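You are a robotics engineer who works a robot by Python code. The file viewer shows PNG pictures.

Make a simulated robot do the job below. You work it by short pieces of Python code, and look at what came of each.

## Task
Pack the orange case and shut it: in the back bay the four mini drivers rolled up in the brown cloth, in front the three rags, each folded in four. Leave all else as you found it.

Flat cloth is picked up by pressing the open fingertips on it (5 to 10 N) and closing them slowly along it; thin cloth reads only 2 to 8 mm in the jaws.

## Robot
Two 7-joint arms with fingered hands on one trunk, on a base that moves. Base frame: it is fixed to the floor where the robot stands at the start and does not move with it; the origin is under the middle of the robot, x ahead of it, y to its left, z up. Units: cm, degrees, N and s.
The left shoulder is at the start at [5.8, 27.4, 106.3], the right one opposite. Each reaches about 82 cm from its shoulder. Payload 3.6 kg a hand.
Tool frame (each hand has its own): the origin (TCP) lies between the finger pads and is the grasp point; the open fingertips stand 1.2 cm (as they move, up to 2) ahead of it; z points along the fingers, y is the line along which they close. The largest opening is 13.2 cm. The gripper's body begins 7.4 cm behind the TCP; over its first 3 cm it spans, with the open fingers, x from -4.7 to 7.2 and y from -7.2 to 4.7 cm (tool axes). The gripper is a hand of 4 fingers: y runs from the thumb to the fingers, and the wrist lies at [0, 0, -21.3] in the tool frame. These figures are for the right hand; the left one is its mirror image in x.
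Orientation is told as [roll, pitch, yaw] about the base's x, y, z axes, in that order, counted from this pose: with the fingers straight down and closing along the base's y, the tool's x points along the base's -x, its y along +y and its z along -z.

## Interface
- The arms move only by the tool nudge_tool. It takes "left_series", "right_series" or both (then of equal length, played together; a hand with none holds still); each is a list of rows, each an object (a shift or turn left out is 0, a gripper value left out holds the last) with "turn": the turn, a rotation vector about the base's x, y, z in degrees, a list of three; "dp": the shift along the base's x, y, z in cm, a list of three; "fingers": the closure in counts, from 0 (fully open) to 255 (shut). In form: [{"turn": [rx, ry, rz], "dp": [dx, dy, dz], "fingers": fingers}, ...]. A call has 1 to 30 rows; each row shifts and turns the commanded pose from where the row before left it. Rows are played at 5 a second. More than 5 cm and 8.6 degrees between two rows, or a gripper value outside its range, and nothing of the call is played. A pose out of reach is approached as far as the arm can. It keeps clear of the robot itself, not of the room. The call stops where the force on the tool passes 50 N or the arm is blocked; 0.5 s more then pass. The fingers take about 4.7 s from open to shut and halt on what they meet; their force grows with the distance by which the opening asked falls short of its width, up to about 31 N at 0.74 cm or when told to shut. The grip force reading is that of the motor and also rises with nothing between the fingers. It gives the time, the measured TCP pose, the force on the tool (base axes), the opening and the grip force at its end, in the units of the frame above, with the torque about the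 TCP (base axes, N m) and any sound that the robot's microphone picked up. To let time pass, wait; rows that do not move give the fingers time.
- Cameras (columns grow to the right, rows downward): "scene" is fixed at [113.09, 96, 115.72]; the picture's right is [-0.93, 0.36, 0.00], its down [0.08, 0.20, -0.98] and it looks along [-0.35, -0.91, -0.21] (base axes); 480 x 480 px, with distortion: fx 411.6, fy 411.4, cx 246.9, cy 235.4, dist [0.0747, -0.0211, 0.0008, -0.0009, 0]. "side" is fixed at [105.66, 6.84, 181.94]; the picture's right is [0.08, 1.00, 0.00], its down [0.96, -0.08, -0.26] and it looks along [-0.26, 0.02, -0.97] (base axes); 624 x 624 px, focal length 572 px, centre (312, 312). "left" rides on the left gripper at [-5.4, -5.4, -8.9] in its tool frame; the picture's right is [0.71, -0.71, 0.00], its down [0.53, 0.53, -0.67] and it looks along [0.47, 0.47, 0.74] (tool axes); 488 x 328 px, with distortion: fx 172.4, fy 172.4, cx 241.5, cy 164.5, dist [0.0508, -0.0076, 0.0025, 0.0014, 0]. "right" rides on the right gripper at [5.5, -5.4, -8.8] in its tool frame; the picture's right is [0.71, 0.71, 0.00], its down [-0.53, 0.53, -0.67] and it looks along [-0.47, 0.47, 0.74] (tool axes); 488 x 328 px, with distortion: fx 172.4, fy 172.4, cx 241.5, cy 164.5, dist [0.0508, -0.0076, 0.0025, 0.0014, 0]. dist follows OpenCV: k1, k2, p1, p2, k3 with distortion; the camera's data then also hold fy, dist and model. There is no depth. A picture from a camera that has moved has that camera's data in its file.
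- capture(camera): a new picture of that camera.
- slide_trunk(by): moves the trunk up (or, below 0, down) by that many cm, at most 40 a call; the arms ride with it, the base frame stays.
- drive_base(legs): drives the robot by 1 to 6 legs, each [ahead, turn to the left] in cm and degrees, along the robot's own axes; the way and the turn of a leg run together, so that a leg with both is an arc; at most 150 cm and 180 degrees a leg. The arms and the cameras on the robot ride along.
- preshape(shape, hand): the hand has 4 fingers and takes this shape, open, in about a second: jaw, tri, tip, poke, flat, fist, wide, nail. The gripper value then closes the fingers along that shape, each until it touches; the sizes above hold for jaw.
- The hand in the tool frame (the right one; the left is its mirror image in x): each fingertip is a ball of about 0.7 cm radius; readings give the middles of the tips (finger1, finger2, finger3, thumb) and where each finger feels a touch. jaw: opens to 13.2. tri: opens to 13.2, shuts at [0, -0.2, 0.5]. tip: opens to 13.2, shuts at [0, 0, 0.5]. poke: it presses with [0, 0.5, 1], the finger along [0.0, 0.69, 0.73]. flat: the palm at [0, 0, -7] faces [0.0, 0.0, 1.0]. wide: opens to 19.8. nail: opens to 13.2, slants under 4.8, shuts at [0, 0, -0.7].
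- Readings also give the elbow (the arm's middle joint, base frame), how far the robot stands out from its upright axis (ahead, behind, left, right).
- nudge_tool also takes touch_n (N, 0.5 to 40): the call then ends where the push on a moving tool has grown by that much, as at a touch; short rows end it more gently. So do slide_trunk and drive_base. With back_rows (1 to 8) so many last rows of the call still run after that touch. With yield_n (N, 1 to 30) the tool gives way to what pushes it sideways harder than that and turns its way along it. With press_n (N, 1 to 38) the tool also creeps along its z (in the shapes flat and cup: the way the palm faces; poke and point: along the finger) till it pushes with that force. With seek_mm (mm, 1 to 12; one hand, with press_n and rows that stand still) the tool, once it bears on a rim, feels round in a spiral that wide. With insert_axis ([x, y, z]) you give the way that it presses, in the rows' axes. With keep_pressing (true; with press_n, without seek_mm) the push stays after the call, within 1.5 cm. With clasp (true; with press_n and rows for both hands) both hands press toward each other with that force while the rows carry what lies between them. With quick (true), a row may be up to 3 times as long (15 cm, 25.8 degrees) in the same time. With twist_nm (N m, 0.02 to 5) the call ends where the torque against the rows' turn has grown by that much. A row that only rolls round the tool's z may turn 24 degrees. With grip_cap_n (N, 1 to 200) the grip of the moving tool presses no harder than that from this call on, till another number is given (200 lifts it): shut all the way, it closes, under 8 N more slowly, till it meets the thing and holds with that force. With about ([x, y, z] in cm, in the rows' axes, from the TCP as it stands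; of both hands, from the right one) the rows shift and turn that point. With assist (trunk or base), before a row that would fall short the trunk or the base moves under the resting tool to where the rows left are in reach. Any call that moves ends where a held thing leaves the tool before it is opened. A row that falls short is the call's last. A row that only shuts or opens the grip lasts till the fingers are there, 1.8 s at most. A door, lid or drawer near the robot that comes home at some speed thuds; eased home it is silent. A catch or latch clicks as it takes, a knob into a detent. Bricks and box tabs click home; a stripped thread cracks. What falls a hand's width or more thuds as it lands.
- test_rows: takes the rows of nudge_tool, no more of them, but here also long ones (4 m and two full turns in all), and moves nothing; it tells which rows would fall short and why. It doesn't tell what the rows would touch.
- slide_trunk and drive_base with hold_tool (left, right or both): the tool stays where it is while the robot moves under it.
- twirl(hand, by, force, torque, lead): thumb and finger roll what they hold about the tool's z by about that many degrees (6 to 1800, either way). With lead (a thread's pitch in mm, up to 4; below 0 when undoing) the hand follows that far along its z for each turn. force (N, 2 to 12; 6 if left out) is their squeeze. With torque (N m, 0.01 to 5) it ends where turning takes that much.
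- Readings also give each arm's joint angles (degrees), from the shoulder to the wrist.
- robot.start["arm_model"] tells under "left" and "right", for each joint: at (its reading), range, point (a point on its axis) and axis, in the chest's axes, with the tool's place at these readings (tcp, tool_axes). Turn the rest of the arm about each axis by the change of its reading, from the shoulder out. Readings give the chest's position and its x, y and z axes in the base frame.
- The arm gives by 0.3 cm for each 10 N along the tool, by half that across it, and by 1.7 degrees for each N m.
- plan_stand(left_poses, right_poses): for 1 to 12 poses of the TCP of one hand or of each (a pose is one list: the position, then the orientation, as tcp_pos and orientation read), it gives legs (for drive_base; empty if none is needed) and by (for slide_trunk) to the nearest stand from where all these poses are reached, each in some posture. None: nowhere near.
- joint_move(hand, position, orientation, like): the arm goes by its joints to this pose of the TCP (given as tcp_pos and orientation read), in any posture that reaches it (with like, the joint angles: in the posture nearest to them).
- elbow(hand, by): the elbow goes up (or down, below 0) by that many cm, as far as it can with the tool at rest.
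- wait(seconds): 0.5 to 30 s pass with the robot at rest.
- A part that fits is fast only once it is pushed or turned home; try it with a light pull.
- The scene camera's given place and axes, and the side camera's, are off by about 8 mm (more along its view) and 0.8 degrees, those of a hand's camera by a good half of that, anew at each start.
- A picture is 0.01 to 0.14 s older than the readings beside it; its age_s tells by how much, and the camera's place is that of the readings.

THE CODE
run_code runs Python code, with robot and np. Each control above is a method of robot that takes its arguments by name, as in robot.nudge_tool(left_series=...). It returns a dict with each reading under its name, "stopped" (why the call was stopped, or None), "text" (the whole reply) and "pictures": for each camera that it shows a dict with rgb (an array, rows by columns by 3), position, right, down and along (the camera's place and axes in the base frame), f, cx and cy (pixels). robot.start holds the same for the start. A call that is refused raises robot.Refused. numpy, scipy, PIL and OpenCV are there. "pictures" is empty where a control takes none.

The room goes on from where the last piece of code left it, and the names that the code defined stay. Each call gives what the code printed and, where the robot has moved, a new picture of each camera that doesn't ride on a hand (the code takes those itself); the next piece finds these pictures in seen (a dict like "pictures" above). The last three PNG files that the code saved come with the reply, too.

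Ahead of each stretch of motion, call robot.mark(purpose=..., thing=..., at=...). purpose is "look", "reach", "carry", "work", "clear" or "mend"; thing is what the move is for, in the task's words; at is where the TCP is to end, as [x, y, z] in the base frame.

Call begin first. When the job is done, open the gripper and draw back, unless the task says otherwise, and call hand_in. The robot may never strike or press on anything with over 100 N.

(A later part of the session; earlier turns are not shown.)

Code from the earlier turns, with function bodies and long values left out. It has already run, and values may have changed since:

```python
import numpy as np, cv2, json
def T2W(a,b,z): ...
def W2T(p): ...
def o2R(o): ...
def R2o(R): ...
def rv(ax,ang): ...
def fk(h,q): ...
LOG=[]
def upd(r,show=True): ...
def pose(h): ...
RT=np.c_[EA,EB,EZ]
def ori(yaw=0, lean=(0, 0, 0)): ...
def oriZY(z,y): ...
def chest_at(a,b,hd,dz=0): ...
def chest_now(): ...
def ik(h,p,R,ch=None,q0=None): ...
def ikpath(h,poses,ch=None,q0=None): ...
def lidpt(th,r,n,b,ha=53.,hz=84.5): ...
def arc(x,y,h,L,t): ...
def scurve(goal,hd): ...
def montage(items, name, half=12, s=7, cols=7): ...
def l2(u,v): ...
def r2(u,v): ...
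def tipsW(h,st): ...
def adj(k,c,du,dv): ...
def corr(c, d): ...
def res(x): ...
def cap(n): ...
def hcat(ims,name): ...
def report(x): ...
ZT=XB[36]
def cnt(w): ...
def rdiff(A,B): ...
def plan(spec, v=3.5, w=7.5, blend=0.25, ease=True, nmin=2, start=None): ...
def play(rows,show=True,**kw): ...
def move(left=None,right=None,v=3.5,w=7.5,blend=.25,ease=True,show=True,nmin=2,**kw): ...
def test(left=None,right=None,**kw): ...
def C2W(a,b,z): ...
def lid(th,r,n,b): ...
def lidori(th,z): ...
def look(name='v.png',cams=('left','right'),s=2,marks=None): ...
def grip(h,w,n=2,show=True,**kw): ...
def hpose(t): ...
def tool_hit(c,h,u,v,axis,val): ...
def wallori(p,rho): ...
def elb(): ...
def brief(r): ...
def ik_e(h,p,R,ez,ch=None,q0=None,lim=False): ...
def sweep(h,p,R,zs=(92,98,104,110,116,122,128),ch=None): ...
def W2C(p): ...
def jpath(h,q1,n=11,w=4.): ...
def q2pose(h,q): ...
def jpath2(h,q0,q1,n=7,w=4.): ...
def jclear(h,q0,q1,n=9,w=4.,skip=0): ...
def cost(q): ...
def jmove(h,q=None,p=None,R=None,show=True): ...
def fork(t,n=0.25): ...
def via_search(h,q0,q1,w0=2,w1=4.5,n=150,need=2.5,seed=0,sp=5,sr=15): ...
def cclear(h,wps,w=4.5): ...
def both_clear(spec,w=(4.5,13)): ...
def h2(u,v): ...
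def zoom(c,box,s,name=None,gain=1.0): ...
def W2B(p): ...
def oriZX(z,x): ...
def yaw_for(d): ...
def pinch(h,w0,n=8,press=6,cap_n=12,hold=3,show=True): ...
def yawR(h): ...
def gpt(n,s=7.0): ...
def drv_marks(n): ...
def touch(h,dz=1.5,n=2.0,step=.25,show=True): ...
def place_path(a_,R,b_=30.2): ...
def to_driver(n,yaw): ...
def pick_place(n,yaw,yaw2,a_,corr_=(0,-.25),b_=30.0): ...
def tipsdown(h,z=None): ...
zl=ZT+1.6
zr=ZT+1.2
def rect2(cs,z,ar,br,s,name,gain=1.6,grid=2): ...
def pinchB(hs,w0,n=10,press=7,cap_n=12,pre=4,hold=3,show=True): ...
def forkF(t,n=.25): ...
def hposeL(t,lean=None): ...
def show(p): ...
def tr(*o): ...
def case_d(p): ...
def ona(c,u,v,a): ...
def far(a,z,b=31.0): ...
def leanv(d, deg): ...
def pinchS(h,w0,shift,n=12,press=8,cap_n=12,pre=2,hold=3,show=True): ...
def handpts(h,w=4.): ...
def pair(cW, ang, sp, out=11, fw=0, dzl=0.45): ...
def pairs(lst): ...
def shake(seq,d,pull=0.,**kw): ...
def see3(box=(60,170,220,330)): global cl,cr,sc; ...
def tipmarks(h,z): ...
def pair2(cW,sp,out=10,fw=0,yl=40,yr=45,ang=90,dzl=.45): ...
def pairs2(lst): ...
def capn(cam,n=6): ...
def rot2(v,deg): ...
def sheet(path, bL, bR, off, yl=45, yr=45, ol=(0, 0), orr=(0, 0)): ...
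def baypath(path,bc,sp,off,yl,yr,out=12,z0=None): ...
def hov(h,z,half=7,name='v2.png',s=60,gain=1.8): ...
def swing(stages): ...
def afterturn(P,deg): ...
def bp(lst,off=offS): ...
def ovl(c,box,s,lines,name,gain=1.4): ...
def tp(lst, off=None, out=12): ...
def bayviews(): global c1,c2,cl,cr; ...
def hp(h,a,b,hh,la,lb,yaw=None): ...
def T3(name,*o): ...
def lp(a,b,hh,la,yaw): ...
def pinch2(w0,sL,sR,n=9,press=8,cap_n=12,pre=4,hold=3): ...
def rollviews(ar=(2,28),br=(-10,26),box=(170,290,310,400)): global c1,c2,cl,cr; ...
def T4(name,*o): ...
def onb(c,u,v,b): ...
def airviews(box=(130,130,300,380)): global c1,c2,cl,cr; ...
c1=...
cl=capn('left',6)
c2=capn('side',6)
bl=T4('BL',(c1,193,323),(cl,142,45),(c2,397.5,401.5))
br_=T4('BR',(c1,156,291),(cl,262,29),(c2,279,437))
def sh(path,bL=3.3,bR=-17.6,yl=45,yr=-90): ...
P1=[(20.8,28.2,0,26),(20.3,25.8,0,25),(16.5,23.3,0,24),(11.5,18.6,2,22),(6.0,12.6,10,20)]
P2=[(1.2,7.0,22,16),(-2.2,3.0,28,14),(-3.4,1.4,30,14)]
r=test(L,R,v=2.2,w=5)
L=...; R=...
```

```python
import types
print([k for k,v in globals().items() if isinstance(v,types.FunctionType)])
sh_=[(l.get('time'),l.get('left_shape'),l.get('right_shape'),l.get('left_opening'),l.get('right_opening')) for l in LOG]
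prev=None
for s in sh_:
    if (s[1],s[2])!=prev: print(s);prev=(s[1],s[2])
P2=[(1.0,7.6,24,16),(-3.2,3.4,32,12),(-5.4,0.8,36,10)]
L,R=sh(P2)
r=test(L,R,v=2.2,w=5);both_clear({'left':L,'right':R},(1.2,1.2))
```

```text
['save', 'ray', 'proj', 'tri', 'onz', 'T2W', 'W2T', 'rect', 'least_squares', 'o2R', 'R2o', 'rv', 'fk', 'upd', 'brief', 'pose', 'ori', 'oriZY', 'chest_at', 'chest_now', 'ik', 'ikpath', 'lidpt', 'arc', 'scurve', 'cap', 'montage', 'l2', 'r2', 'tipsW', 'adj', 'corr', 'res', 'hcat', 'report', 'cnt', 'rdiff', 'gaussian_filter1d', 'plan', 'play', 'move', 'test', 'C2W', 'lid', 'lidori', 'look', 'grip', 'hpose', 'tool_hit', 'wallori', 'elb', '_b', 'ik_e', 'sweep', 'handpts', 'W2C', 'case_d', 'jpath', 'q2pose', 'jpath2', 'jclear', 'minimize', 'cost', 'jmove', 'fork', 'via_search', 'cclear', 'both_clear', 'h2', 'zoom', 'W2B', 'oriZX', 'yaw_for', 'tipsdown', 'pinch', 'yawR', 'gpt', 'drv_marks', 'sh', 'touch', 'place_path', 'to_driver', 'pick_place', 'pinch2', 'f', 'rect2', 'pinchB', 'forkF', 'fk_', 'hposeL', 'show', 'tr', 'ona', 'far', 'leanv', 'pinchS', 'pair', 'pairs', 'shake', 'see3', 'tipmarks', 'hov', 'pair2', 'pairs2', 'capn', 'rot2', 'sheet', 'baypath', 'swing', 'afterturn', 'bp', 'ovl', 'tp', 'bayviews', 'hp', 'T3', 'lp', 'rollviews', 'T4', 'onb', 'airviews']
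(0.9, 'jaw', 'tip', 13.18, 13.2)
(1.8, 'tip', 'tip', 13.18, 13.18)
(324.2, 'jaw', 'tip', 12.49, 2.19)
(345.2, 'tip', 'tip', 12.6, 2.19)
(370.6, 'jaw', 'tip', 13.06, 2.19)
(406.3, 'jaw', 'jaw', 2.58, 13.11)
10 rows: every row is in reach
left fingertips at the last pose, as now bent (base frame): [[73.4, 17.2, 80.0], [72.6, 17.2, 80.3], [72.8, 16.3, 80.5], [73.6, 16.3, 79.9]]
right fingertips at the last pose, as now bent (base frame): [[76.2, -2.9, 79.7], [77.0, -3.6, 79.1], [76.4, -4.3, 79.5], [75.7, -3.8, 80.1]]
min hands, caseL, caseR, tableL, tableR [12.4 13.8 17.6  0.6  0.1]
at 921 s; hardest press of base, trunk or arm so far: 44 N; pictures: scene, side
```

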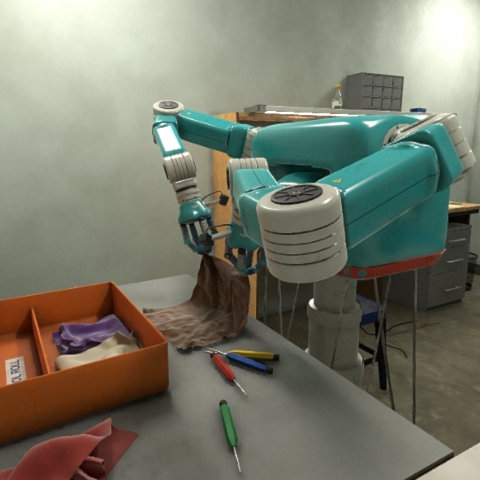

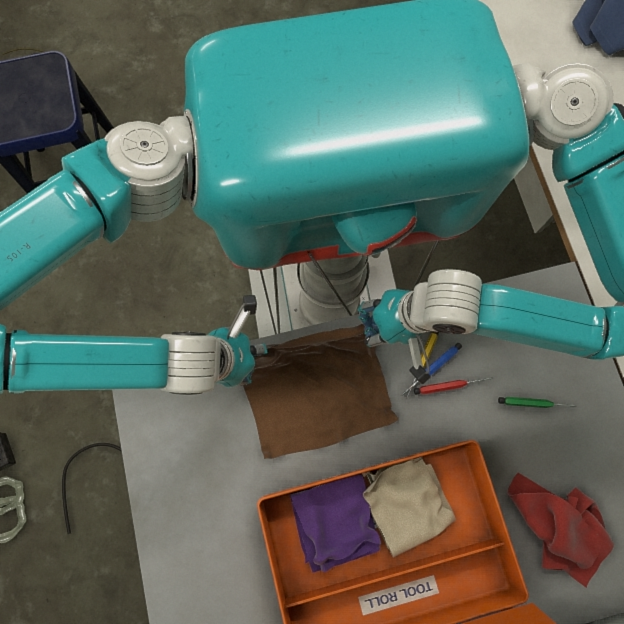

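```python
for l in LOG:
    if 200<l.get('time',0)<330: print(l['time'],W2T(np.array(l['left_tcp_pos'])).round(1),l['left_orientation'],l['left_opening'],l['left_grasp_force'],l['left_force'][2])
```

```text
204.0 [28.1 41.4 81.7] [-0.2, 0.1, 179.0] 1.91 0.0 0.3
205.4 [28.1 41.5 79.9] [0.5, -1.3, 179.0] 1.91 0.1 0.4
208.2 [28.2 40.9 79.6] [0.3, -1.6, 179.1] 0.0 0.1 7.6
209.8 [26.9 41.  82.4] [0.3, -1.7, 179.0] 0.0 2.8 0.5
212.1 [27.3 40.6 80.4] [0.0, -0.1, 179.0] 3.13 0.1 0.5
213.6 [27.3 40.5 79.7] [0.0, -0.1, 179.0] 3.13 0.1 0.8
219.0 [27.4 40.6 79.3] [-0.1, -0.1, 179.0] 1.15 11.8 7.8
222.0 [16.9 41.  89.5] [-0.2, 0.0, 179.5] 1.13 12.5 0.3
224.7 [ 8.8 41.1 80.2] [0.2, 0.0, -156.3] 1.1 11.8 0.5
229.4 [12.7 41.1 79.8] [0.1, 0.1, -155.8] 1.1 12.0 0.8
231.2 [12.4 41.4 79.8] [0.0, 0.1, -155.8] 2.74 0.0 0.6
233.7 [ 3.6 41.  80.4] [0.0, 0.1, -175.0] 2.76 0.0 0.6
235.2 [ 3.6 40.9 79.6] [0.0, 0.1, -175.0] 2.76 0.0 0.5
238.4 [ 3.7 40.8 79.4] [0.0, 0.3, -175.1] 1.52 0.0 9.6
239.9 [ 3.7 41.1 79.9] [0.0, 0.1, -175.0] 2.99 0.1 0.2
241.4 [ 3.7 41.1 79.6] [0.0, 0.1, -175.0] 2.99 0.0 1.3
246.1 [ 3.7 41.1 79.2] [-0.1, 0.4, -175.1] 0.74 11.9 6.5
247.3 [ 3.7 41.1 79.2] [-0.1, 0.5, -175.1] 0.74 11.8 6.7
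248.8 [ 3.8 41.1 79.2] [0.0, 0.6, -175.1] 0.67 12.3 2.2
253.8 [ 3.8 41.1 79.2] [-0.1, 0.6, -175.1] 0.64 12.2 2.2
254.8 [ 4.  41.  80.8] [-0.2, 0.0, -175.9] 0.0 1.4 0.6
256.5 [ 2.8 41.2 80.2] [0.0, 0.0, -174.8] 2.97 0.0 0.6
257.8 [ 2.9 41.2 79.6] [-0.1, 0.0, -174.8] 2.99 0.0 1.5
262.8 [ 2.8 41.2 79.3] [-0.1, 0.1, -174.9] 1.17 11.5 7.5
266.7 [13.1 41.  88.9] [0.1, 0.0, 177.1] 1.03 11.9 0.6
268.7 [15.5 41.1 92.5] [0.3, -0.1, 176.1] 1.03 11.9 0.5
272.4 [24.9 41.4 80.2] [-0.2, -0.1, 169.3] 0.99 12.0 0.5
274.9 [25.3 41.6 80.1] [-0.1, -0.1, 169.3] 2.97 0.1 0.4
277.6 [ 23.   41.5 100. ] [-0.2, 0.1, 154.2] 2.97 0.1 0.2
281.1 [ 39.   11.8 100. ] [-0.1, 0.1, 116.5] 2.97 0.1 0.5
286.8 [ 31.6  19.1 100.5] [-48.3, 22.1, 59.2] 4.49 0.2 0.4
288.8 [ 31.6  19.1 100.5] [-48.8, 22.1, 59.0] 4.49 0.0 0.7
292.0 [ 31.6  19.1 100.5] [-48.8, 22.1, 59.0] 4.49 0.1 0.5
295.5 [ 31.6  19.1 100.4] [-48.8, 22.1, 59.0] 4.49 0.2 0.2
298.6 [34.1 13.4 99. ] [-48.2, 23.3, 59.9] 4.49 0.2 0.4
300.5 [ 35.3  13.4 100.5] [-47.1, 26.3, 62.7] 4.49 0.1 0.3
302.7 [ 35.7  13.4 101. ] [-46.2, 27.0, 64.1] 4.46 0.2 -0.8
305.7 [ 35.7  13.4 100.9] [-46.3, 27.0, 64.1] 4.53 0.0 -2.6
309.1 [ 35.7  13.4 101. ] [-46.3, 27.0, 64.0] 4.46 0.0 -0.6
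313.4 [ 52.   13.7 108.6] [-23.5, 50.6, 97.5] 2.92 0.0 0.3
316.1 [ 55.2  13.7 108.4] [-14.7, 52.7, 108.7] 2.81 0.1 0.0
323.0 [20.9 32.1 88.1] [-0.1, 0.0, 144.3] 2.81 0.1 0.2
324.2 [21.  32.  88.1] [0.0, 0.0, 144.2] 12.49 0.1 0.2
326.4 [17.5 31.  83.9] [12.4, -12.0, 142.8] 13.2 0.1 0.4
328.5 [17.8 31.1 81.3] [11.9, -12.2, 143.0] 13.2 0.0 0.8
at 921 s; hardest press of base, trunk or arm so far: 44 N; pictures: none, as the robot has not moved
```

```python
P2=[(1.0,7.6,24,16),(-3.0,3.6,32,12),(-5.2,1.2,36,10)]
L,R=sh(P2)
move(L,R,v=2.2,w=5)
grip('left',3.0,n=2,show=False)
rollviews((-8,28),(-24,12),(130,260,300,380))
```

```text
t=923.0 stopped=None
 l: T[-5.16, 3.26, 80.64] o[20.5, 32.0, 60.1] F[0.8, 0.1, 1.3] open 1.1 g 13.2 q[55, 21, -82, 118, -94, 73, 59]
 r: T[-5.2, -17.58, 80.26] o[-36.0, 7.7, -83.0] F[-0.1, 0.3, 0.0] open 1.1 g 13.2 q[81, 55, -118, 134, 100, -49, 72]
elbows [14.  34.9 97.7] [  9.7 -43.1 115.2]
at 925 s; hardest press of base, trunk or arm so far: 44 N; pictures: scene, side, v1.png, v2.png, v3.png
```

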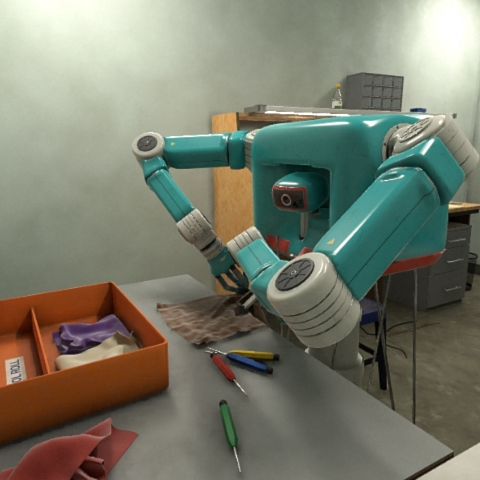

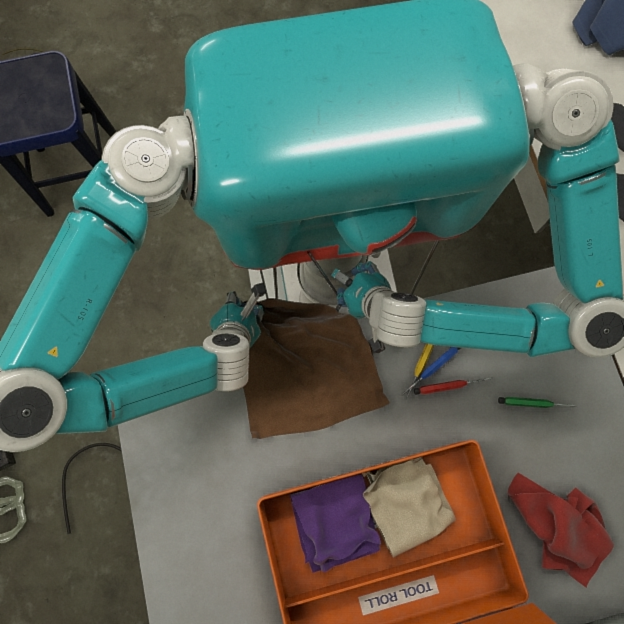

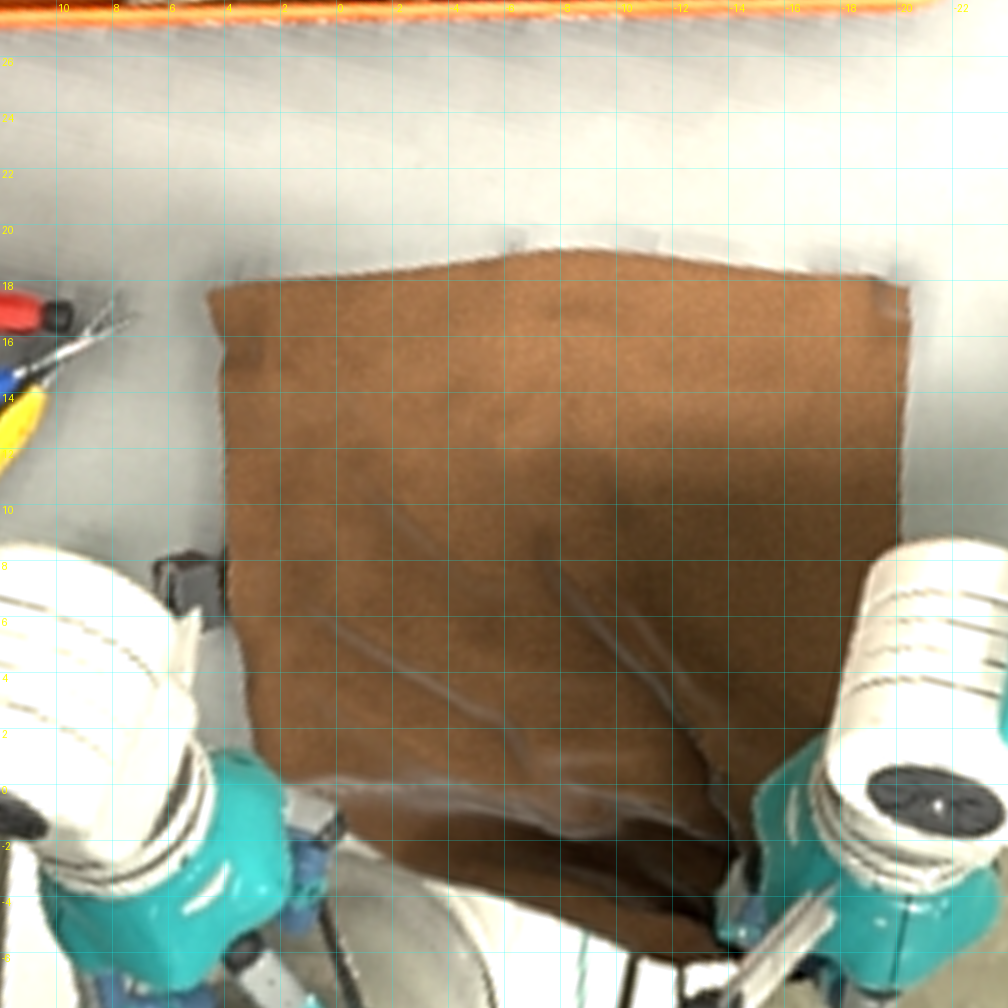

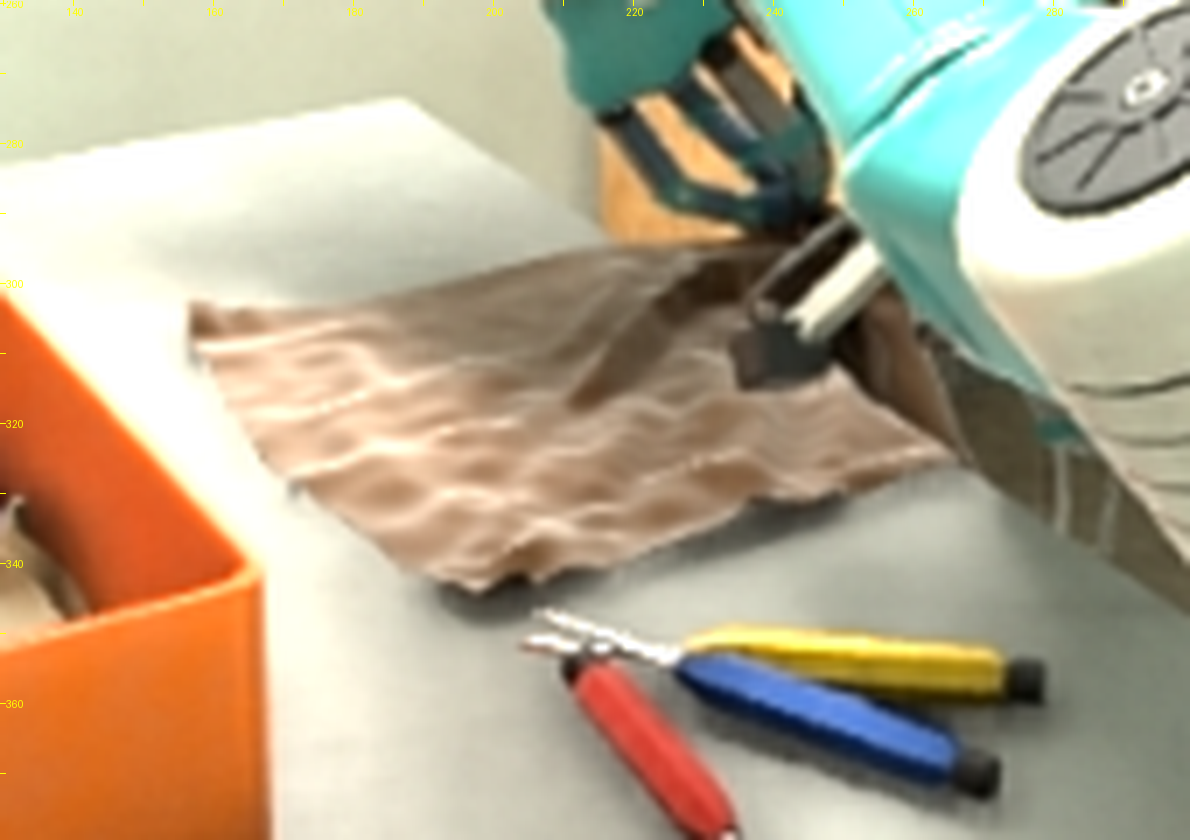

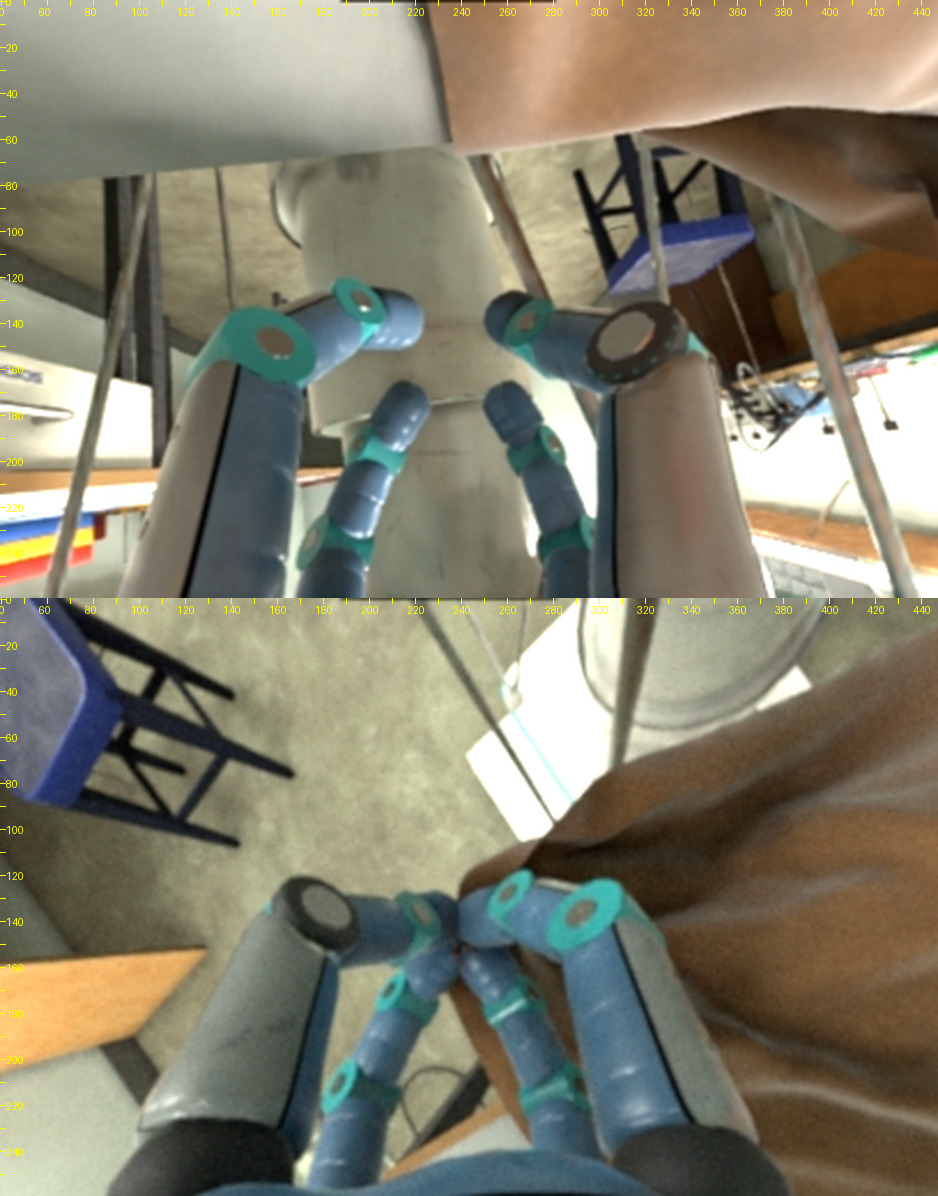

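```python
L=[(T2W(-1,3,zl+6),ori(45,leanv((1,.3),30)),9.0),(T2W(9,-2,zl+5),ori(45,leanv((1,1),6))),(T2W(12.5,-4.5,zl+1.2),ori(45,leanv((0,1),1)))]
r=test(L+[(T2W(19,-4.5,zl),None)],None);both_clear({'left':L+[(T2W(19,-4.5,zl),None)]},(9,1.2))
if 'every row' in r['text']:
    robot.mark(purpose='mend',thing='brown cloth: slide it back from the table edge',at=T2W(19,-4.5,zl).round(1).tolist())
    move(L,None,v=3);touch('left',2.0,n=3)
    d=RT@np.array([1,0,0.])
    prof=np.array([.3,.6,.8,.8,.8,.8,.8,.8,.5,.3])
    upd(robot.nudge_tool(left_series=[{'dp':[0,0,-.2]},{'dp':[0,0,0]}]+[{'dp':(d*s).tolist()} for s in prof],right_series=[{'dp':[0,0,0]}]*2+[{'dp':(d*s*.3).tolist()} for s in prof]))
    rollviews((-8,28),(-24,12),(130,260,300,380))
```

```text
11 rows: every row is in reach
left fingertips at the last pose, as now bent (base frame): [[99.8, 14.7, 79.0], [96.7, 14.3, 79.0], [97.2, 11.2, 79.0], [100.2, 11.8, 79.0]]
min hands, caseL, caseR, tableL, tableR [ 7.1  0.9 17.6 -0.4  0.5]
t=926.9 stopped=None
 l: T[12.56, -4.55, 80.64] o[-0.7, 0.6, 53.8] F[0.6, 0.8, 1.4] open 8.95 g 0.1 q[77, 7, -84, 94, -108, 82, 60]
 r: T[-5.13, -17.6, 80.23] o[-36.0, 7.7, -83.0] F[-0.1, 0.1, 0.0] open 1.1 g 13.4 q[81, 55, -118, 134, 100, -49, 72]
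elbows [ 17.4  23.9 106.6] [  9.7 -43.1 115.2]
t=928.7 stopped=stopped in row 6 (left hand): the force on the tool changed by as much as was asked; the commanded pose now lies on the row's line, as far along as the tool got
 l: T[12.5, -4.52, 79.57] o[-0.7, 0.6, 53.8] F[0.5, 0.3, 2.1] open 8.95 g 0.0 q[76, 7, -84, 93, -109, 81, 60]
 r: T[-5.14, -17.6, 80.22] o[-36.0, 7.7, -83.0] F[-0.1, 0.2, 0.2] open 1.1 g 12.8 q[81, 55, -118, 134, 100, -49, 72]
  stopped in row 6 (left hand): the force on the tool changed by as much as was asked; the commanded pose now lies on the row's line, as far along as the tool got
elbows [ 17.3  24.  106. ] [  9.7 -43.1 115.2]
t=931.4 stopped=None
 l: T[18.96, -4.52, 79.62] o[-0.5, 0.4, 53.9] F[-1.2, 0.0, 8.0] open 9.04 g 0.0 q[78, 8, -83, 81, -105, 79, 48]
 r: T[-3.2, -17.64, 80.22] o[-36.0, 7.7, -83.0] F[0.0, 0.4, 0.1] open 1.1 g 12.6 q[82, 55, -116, 130, 104, -51, 68]
elbows [ 17.5  24.1 106.8] [  9.7 -43.1 115.5]
at 932 s; hardest press of base, trunk or arm so far: 44 N; pictures: scene, side, v1.png, v2.png, v3.png
```

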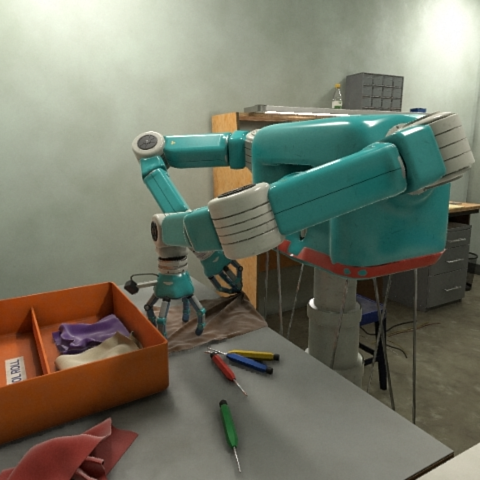

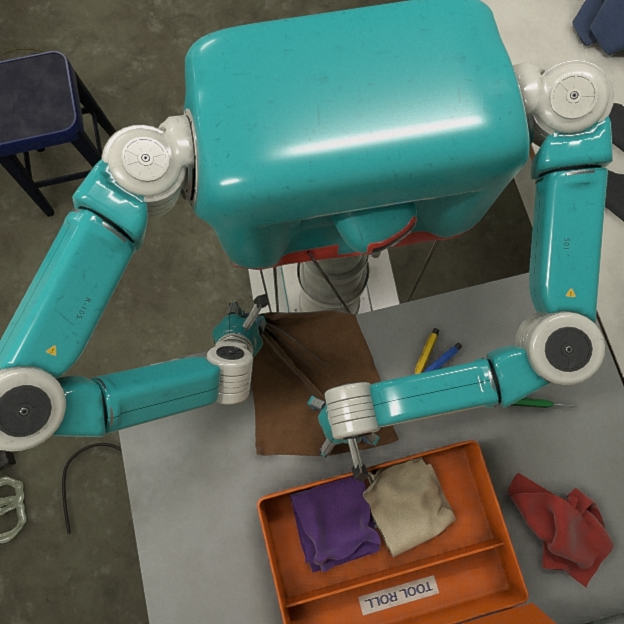

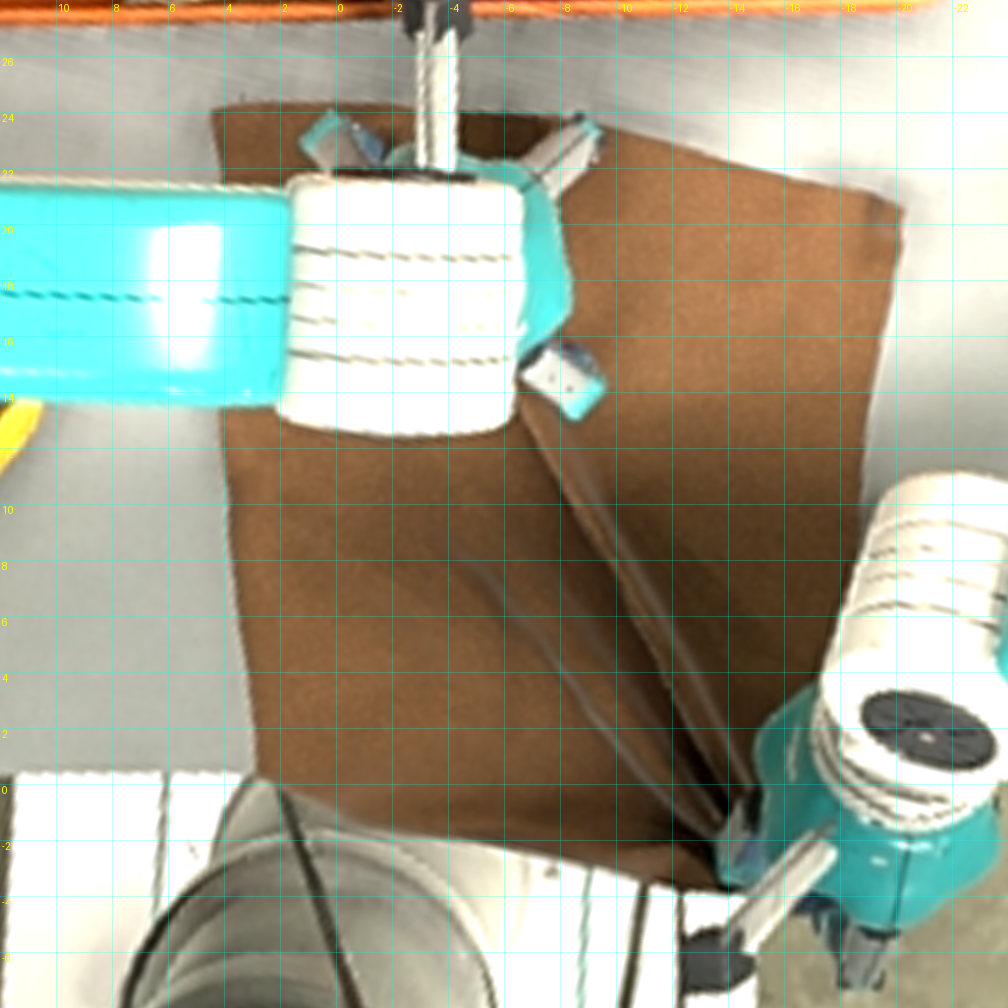

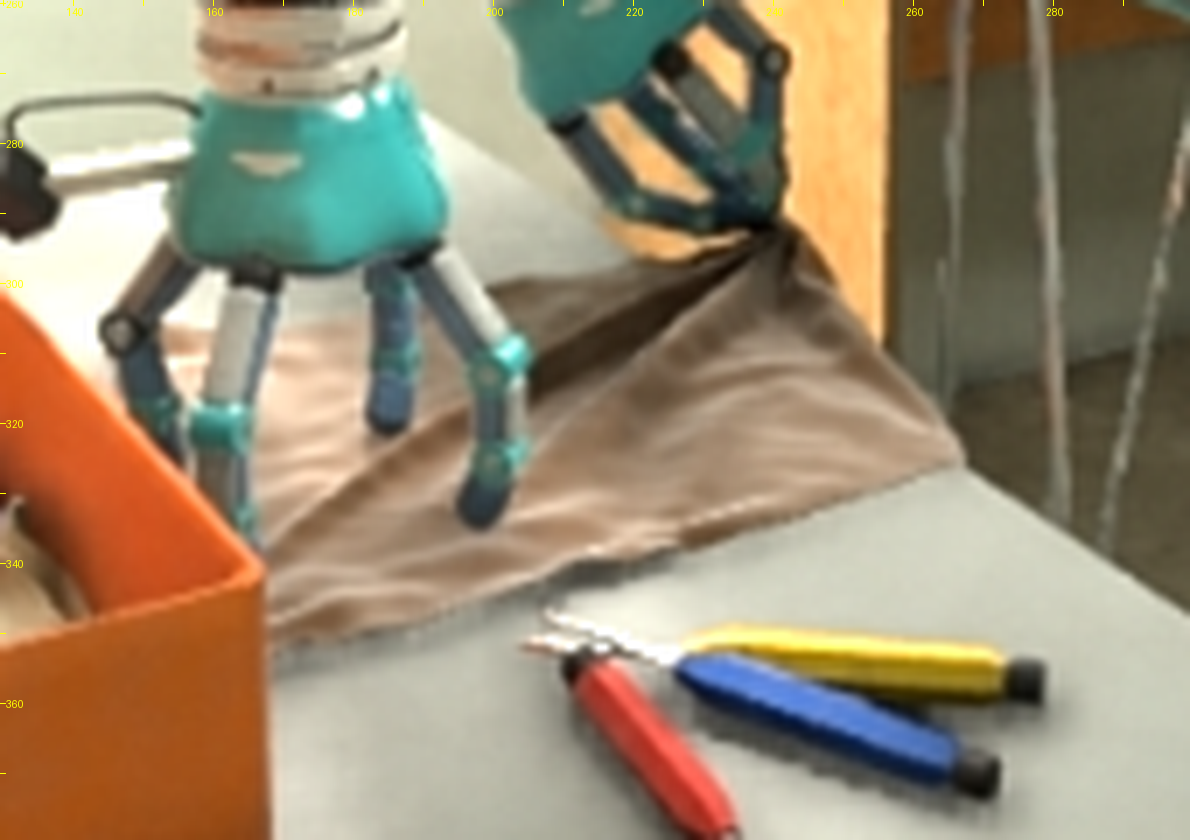

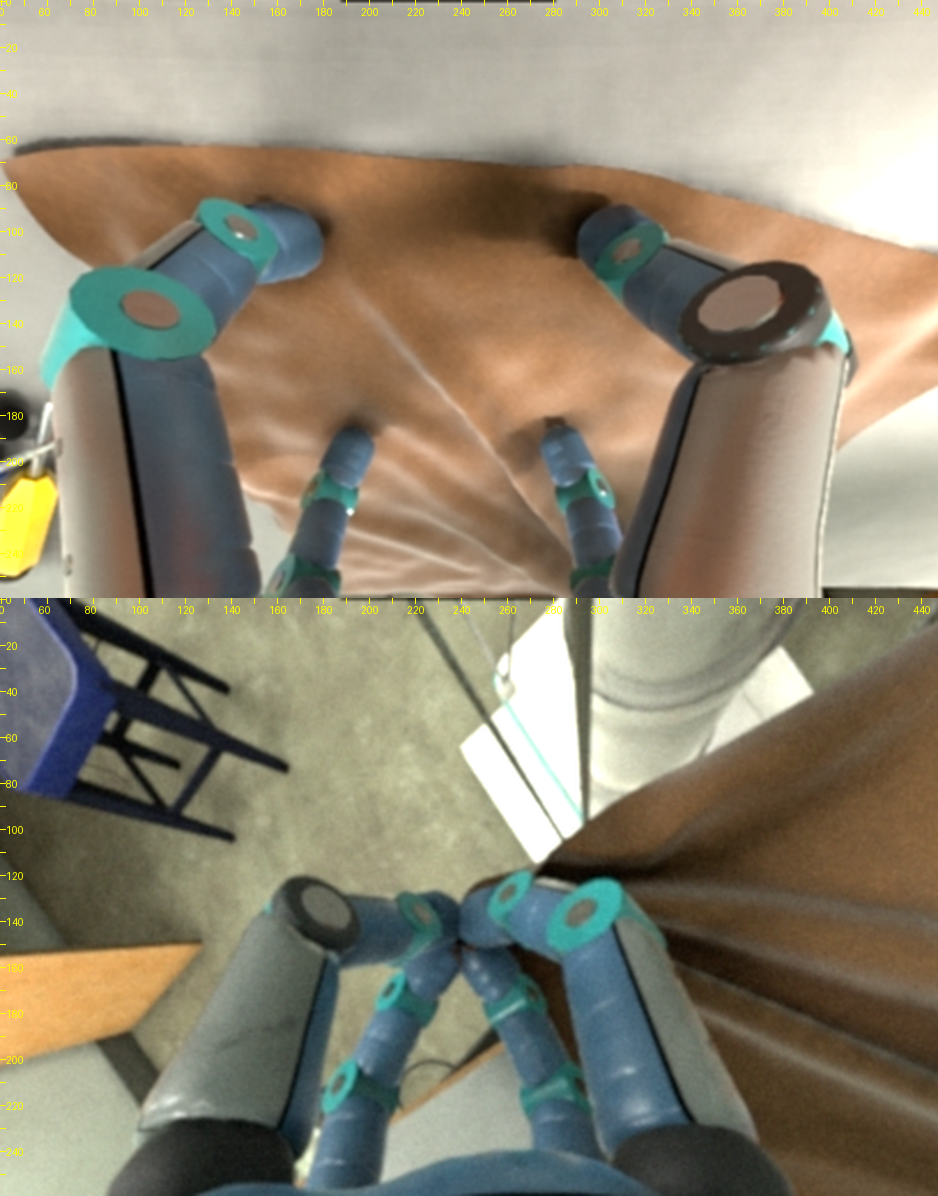

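```python
R=[(T2W(-1,-18,zr+6),ori(-85,leanv((1,-.3),32)),5.5),(T2W(11,-17.5,zr+5),ori(-55,leanv((1,-1),8))),(T2W(16,-16.6,zr+1.2),ori(-45,leanv((0,-1),1)))]
r=test(None,R+[(T2W(20,-16.6,zr),None)]);both_clear({'right':R+[(T2W(20,-16.6,zr),None)]},(9,5.5))
if 'every row' in r['text']:
    grip('right',3.2,n=2,show=False)
    move(None,R,v=3);touch('right',2.0,n=3)
    d=RT@np.array([1,-.05,0.])
    prof=np.array([.3,.6,.7,.7,.7,.4,.2])
    upd(robot.nudge_tool(right_series=[{'dp':[0,0,-.2]},{'dp':[0,0,0]}]+[{'dp':(d*s).tolist()} for s in prof]))
    rollviews((-8,28),(-24,12),(130,260,300,380))
```

```text
12 rows: every row is in reach
right fingertips at the last pose, as now bent (base frame): [[100.8, 1.8, 78.8], [101.9, 2.0, 78.8], [101.9, 1.0, 78.8], [101.0, 0.7, 78.8]]
min hands, caseL, caseR, tableL, tableR [ 1.7  1.1  3.2  0.5 -0. ]
t=936.0 stopped=None
 l: T[19.03, -4.53, 79.6] o[-0.6, 0.3, 53.9] F[0.0, 1.0, 6.8] open 9.04 g 0.0 q[78, 8, -83, 81, -105, 79, 48]
 r: T[16.08, -16.56, 80.26] o[0.6, 0.9, -36.1] F[0.0, 0.4, -0.2] open 5.54 g 0.1 q[91, 50, -113, 120, 78, -52, 42]
elbows [ 17.5  24.  106.9] [ 12.  -39.5 119.4]
t=937.8 stopped=stopped in row 7 (right hand): the force on the tool changed by as much as was asked; the commanded pose now lies on the row's line, as far along as the tool got
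 l: T[19.09, -4.52, 79.64] o[-0.7, 0.0, 53.9] F[0.7, 0.6, 2.7] open 9.09 g 0.1 q[78, 8, -83, 81, -106, 79, 48]
 r: T[16.15, -16.56, 79.09] o[0.6, 0.8, -36.2] F[0.0, 0.3, 0.8] open 5.59 g 0.0 q[90, 49, -113, 119, 76, -52, 42]
  stopped in row 7 (right hand): the force on the tool changed by as much as was asked; the commanded pose now lies on the row's line, as far along as the tool got
elbows [ 17.5  24.  106.9] [ 12.2 -39.2 118.5]
t=940.1 stopped=None
 l: T[19.07, -4.52, 79.61] o[-0.6, 0.2, 53.9] F[0.4, 0.5, 1.9] open 9.06 g 0.0 q[78, 8, -83, 81, -105, 79, 48]
 r: T[19.66, -16.69, 79.04] o[0.6, 0.5, -35.9] F[-0.8, 0.7, 3.3] open 5.59 g 0.0 q[89, 48, -112, 112, 82, -52, 34]
elbows [ 17.5  24.  106.9] [ 12.6 -38.7 118.3]
at 940 s; hardest press of base, trunk or arm so far: 44 N; pictures: scene, side, v1.png, v2.png, v3.png
```

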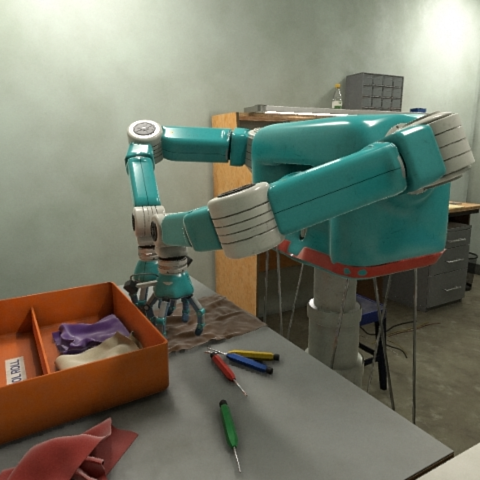

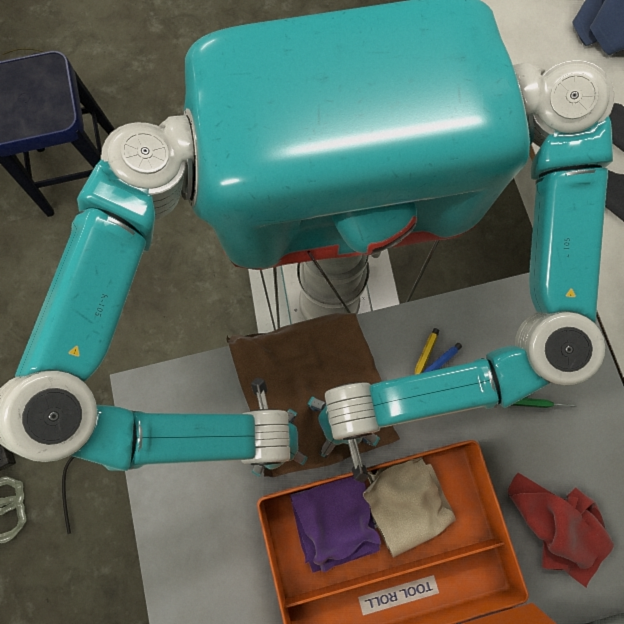

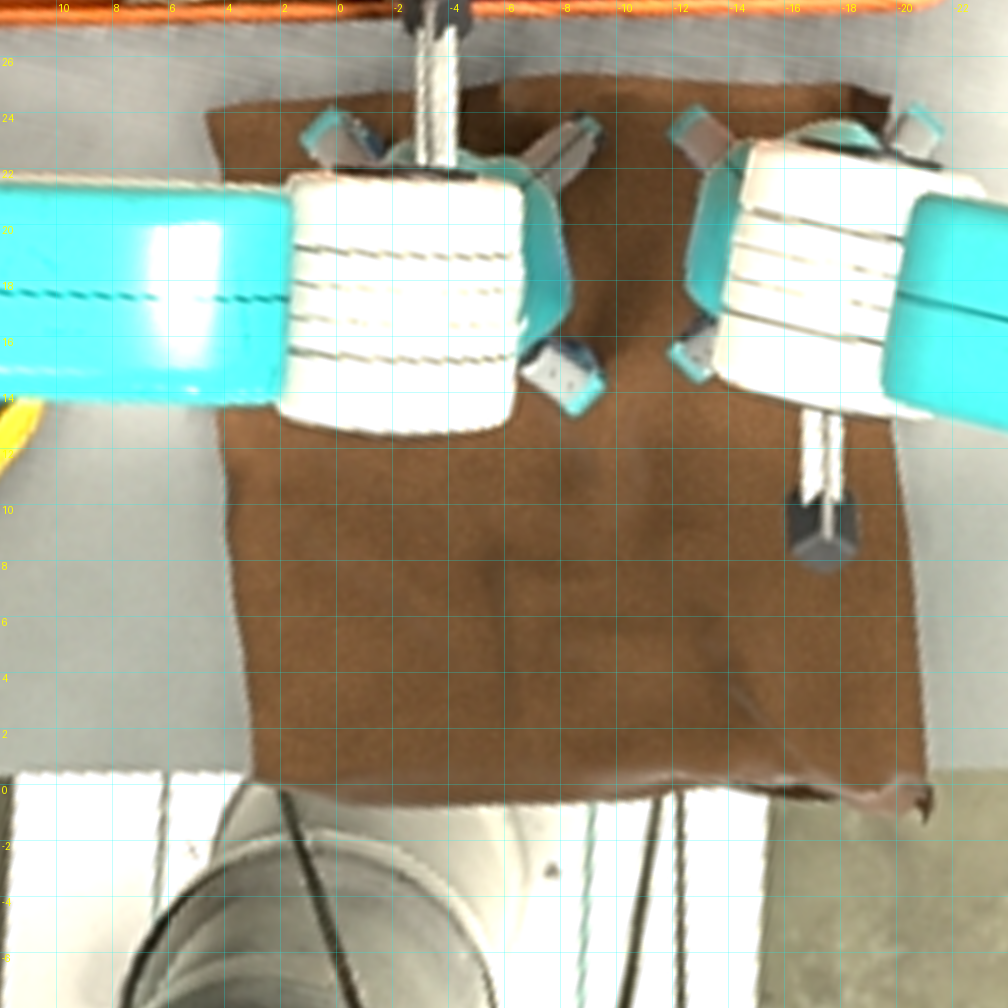

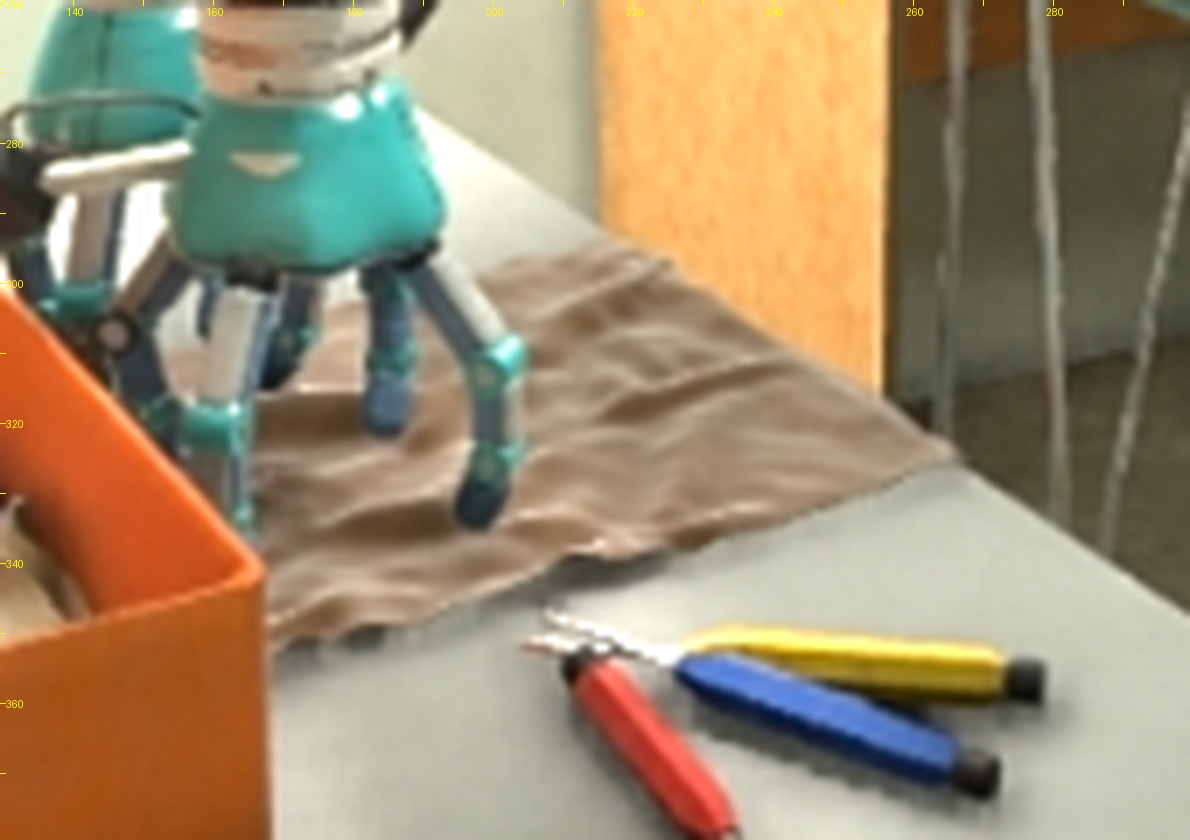

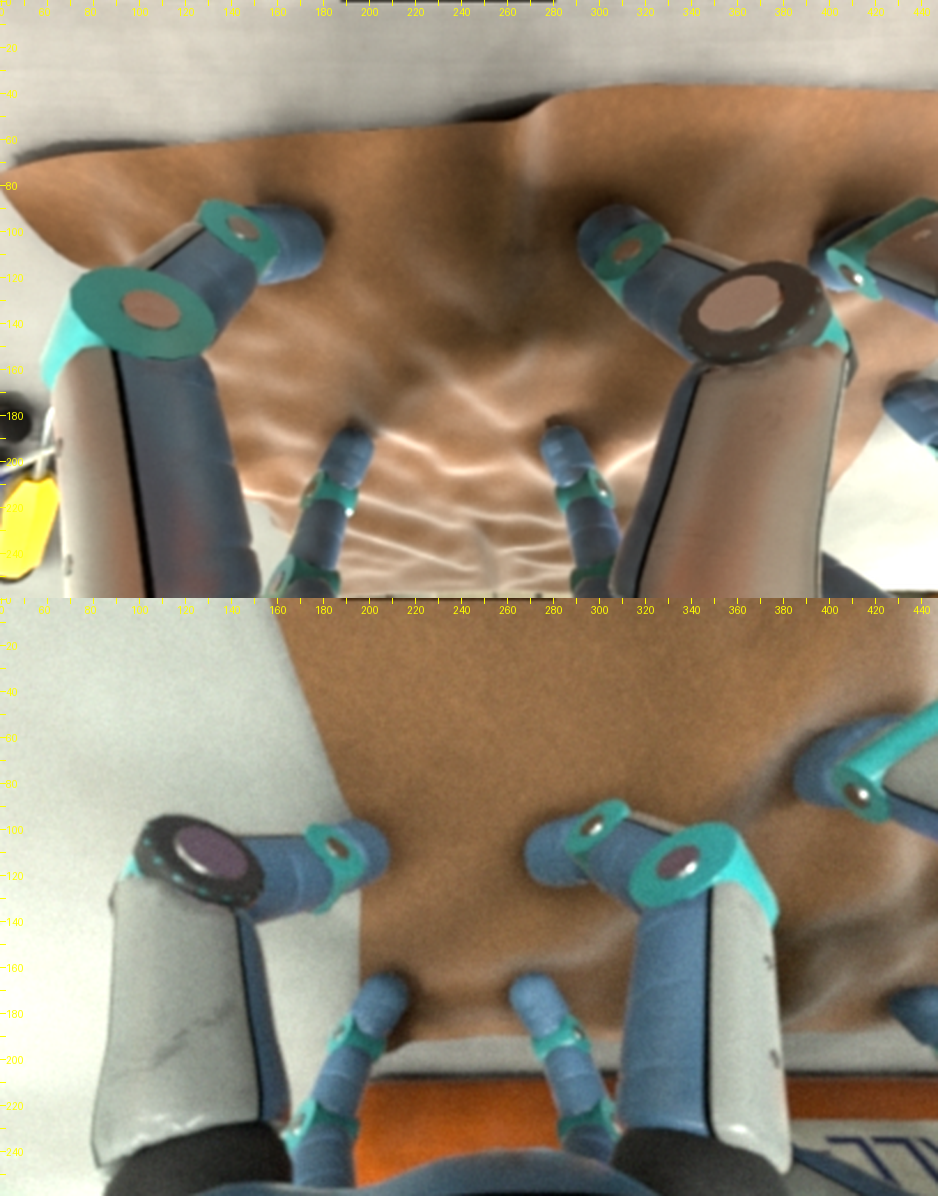

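```python
DR={'blue':((9.9,19.7),(17.0,7.2)),'yellow':((6.3,16.5),(17.3,7.7)),'red':((16.6,9.4),(17.7,24.1)),'green':((21.6,22.0),(23.6,36.6))}
DR={k:(np.array(a),(np.array(b)-a)/np.linalg.norm(np.array(b)-a)) for k,(a,b) in DR.items()}
def azd_(n): return np.degrees(np.arctan2(DR[n][1][1],DR[n][1][0]))
print({k:round(azd_(k),1) for k in DR})
g=gpt('blue',4.5);yb=azd_('blue')+90+45
L=[(T2W(18.5,-4,zl+4),None,3.8),(T2W(15,6,zl+7),ori(60,leanv((0,1),6))),(T2W(*g,zl+3.6),ori(yb,leanv((0,1),4)))]
R=[(T2W(19.7,-16.8,zr+3),None,3.0),(T2W(21,-18.5,zr+6),ori(-45,leanv((-.5,-1),10))),(T2W(22,-19.5,zr+7),ori(-43,leanv((-.7,-1),16)))]
r=test(L,R);both_clear({'left':L,'right':R},(6,5))
if 'every row' in r['text']:
    robot.mark(purpose='reach',thing='blue mini driver',at=T2W(*g,zl).round(1).tolist())
    move(L,R,v=3.2)
    cl=hov('left',ZT+.45+.7,11,'v1.png',42,1.6);c2=capn('side',6);rect2([c2],ZT+.7,(0,30),(-24,40),17,'v2.png',1.8)
```

```text
{'blue': np.float64(-60.4), 'yellow': np.float64(-38.7), 'red': np.float64(85.7), 'green': np.float64(82.2)}
10 rows: every row is in reach
left fingertips at the last pose, as now bent (base frame): [[89.1, 37.1, 82.3], [83.3, 32.6, 82.5], [87.9, 26.8, 82.9], [93.6, 31.4, 82.7]]
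right fingertips at the last pose, as now bent (base frame): [[101.1, 0.7, 85.6], [105.7, 1.5, 86.4], [106.7, -3.1, 85.3], [102.1, -3.9, 84.5]]
min hands, caseL, caseR, tableL, tableR [1.9 1.8 2.6 1.2 0.5]
t=943.1 stopped=None
 l: T[12.16, 15.81, 83.1] o[-1.0, 3.7, 83.5] F[0.4, 0.3, 1.1] open 3.75 g 0.1 q[65, 46, -79, 132, -113, 82, 86]
 r: T[22.01, -19.54, 85.94] o[16.1, 2.4, -33.6] F[0.0, 0.5, -0.3] open 2.92 g 0.1 q[92, 66, -109, 121, 81, -42, 24]
elbows [ 15.3  45.9 107.6] [  6.5 -45.8 122.1]
at 943 s; hardest press of base, trunk or arm so far: 44 N; pictures: scene, side, v1.png, v2.png
```

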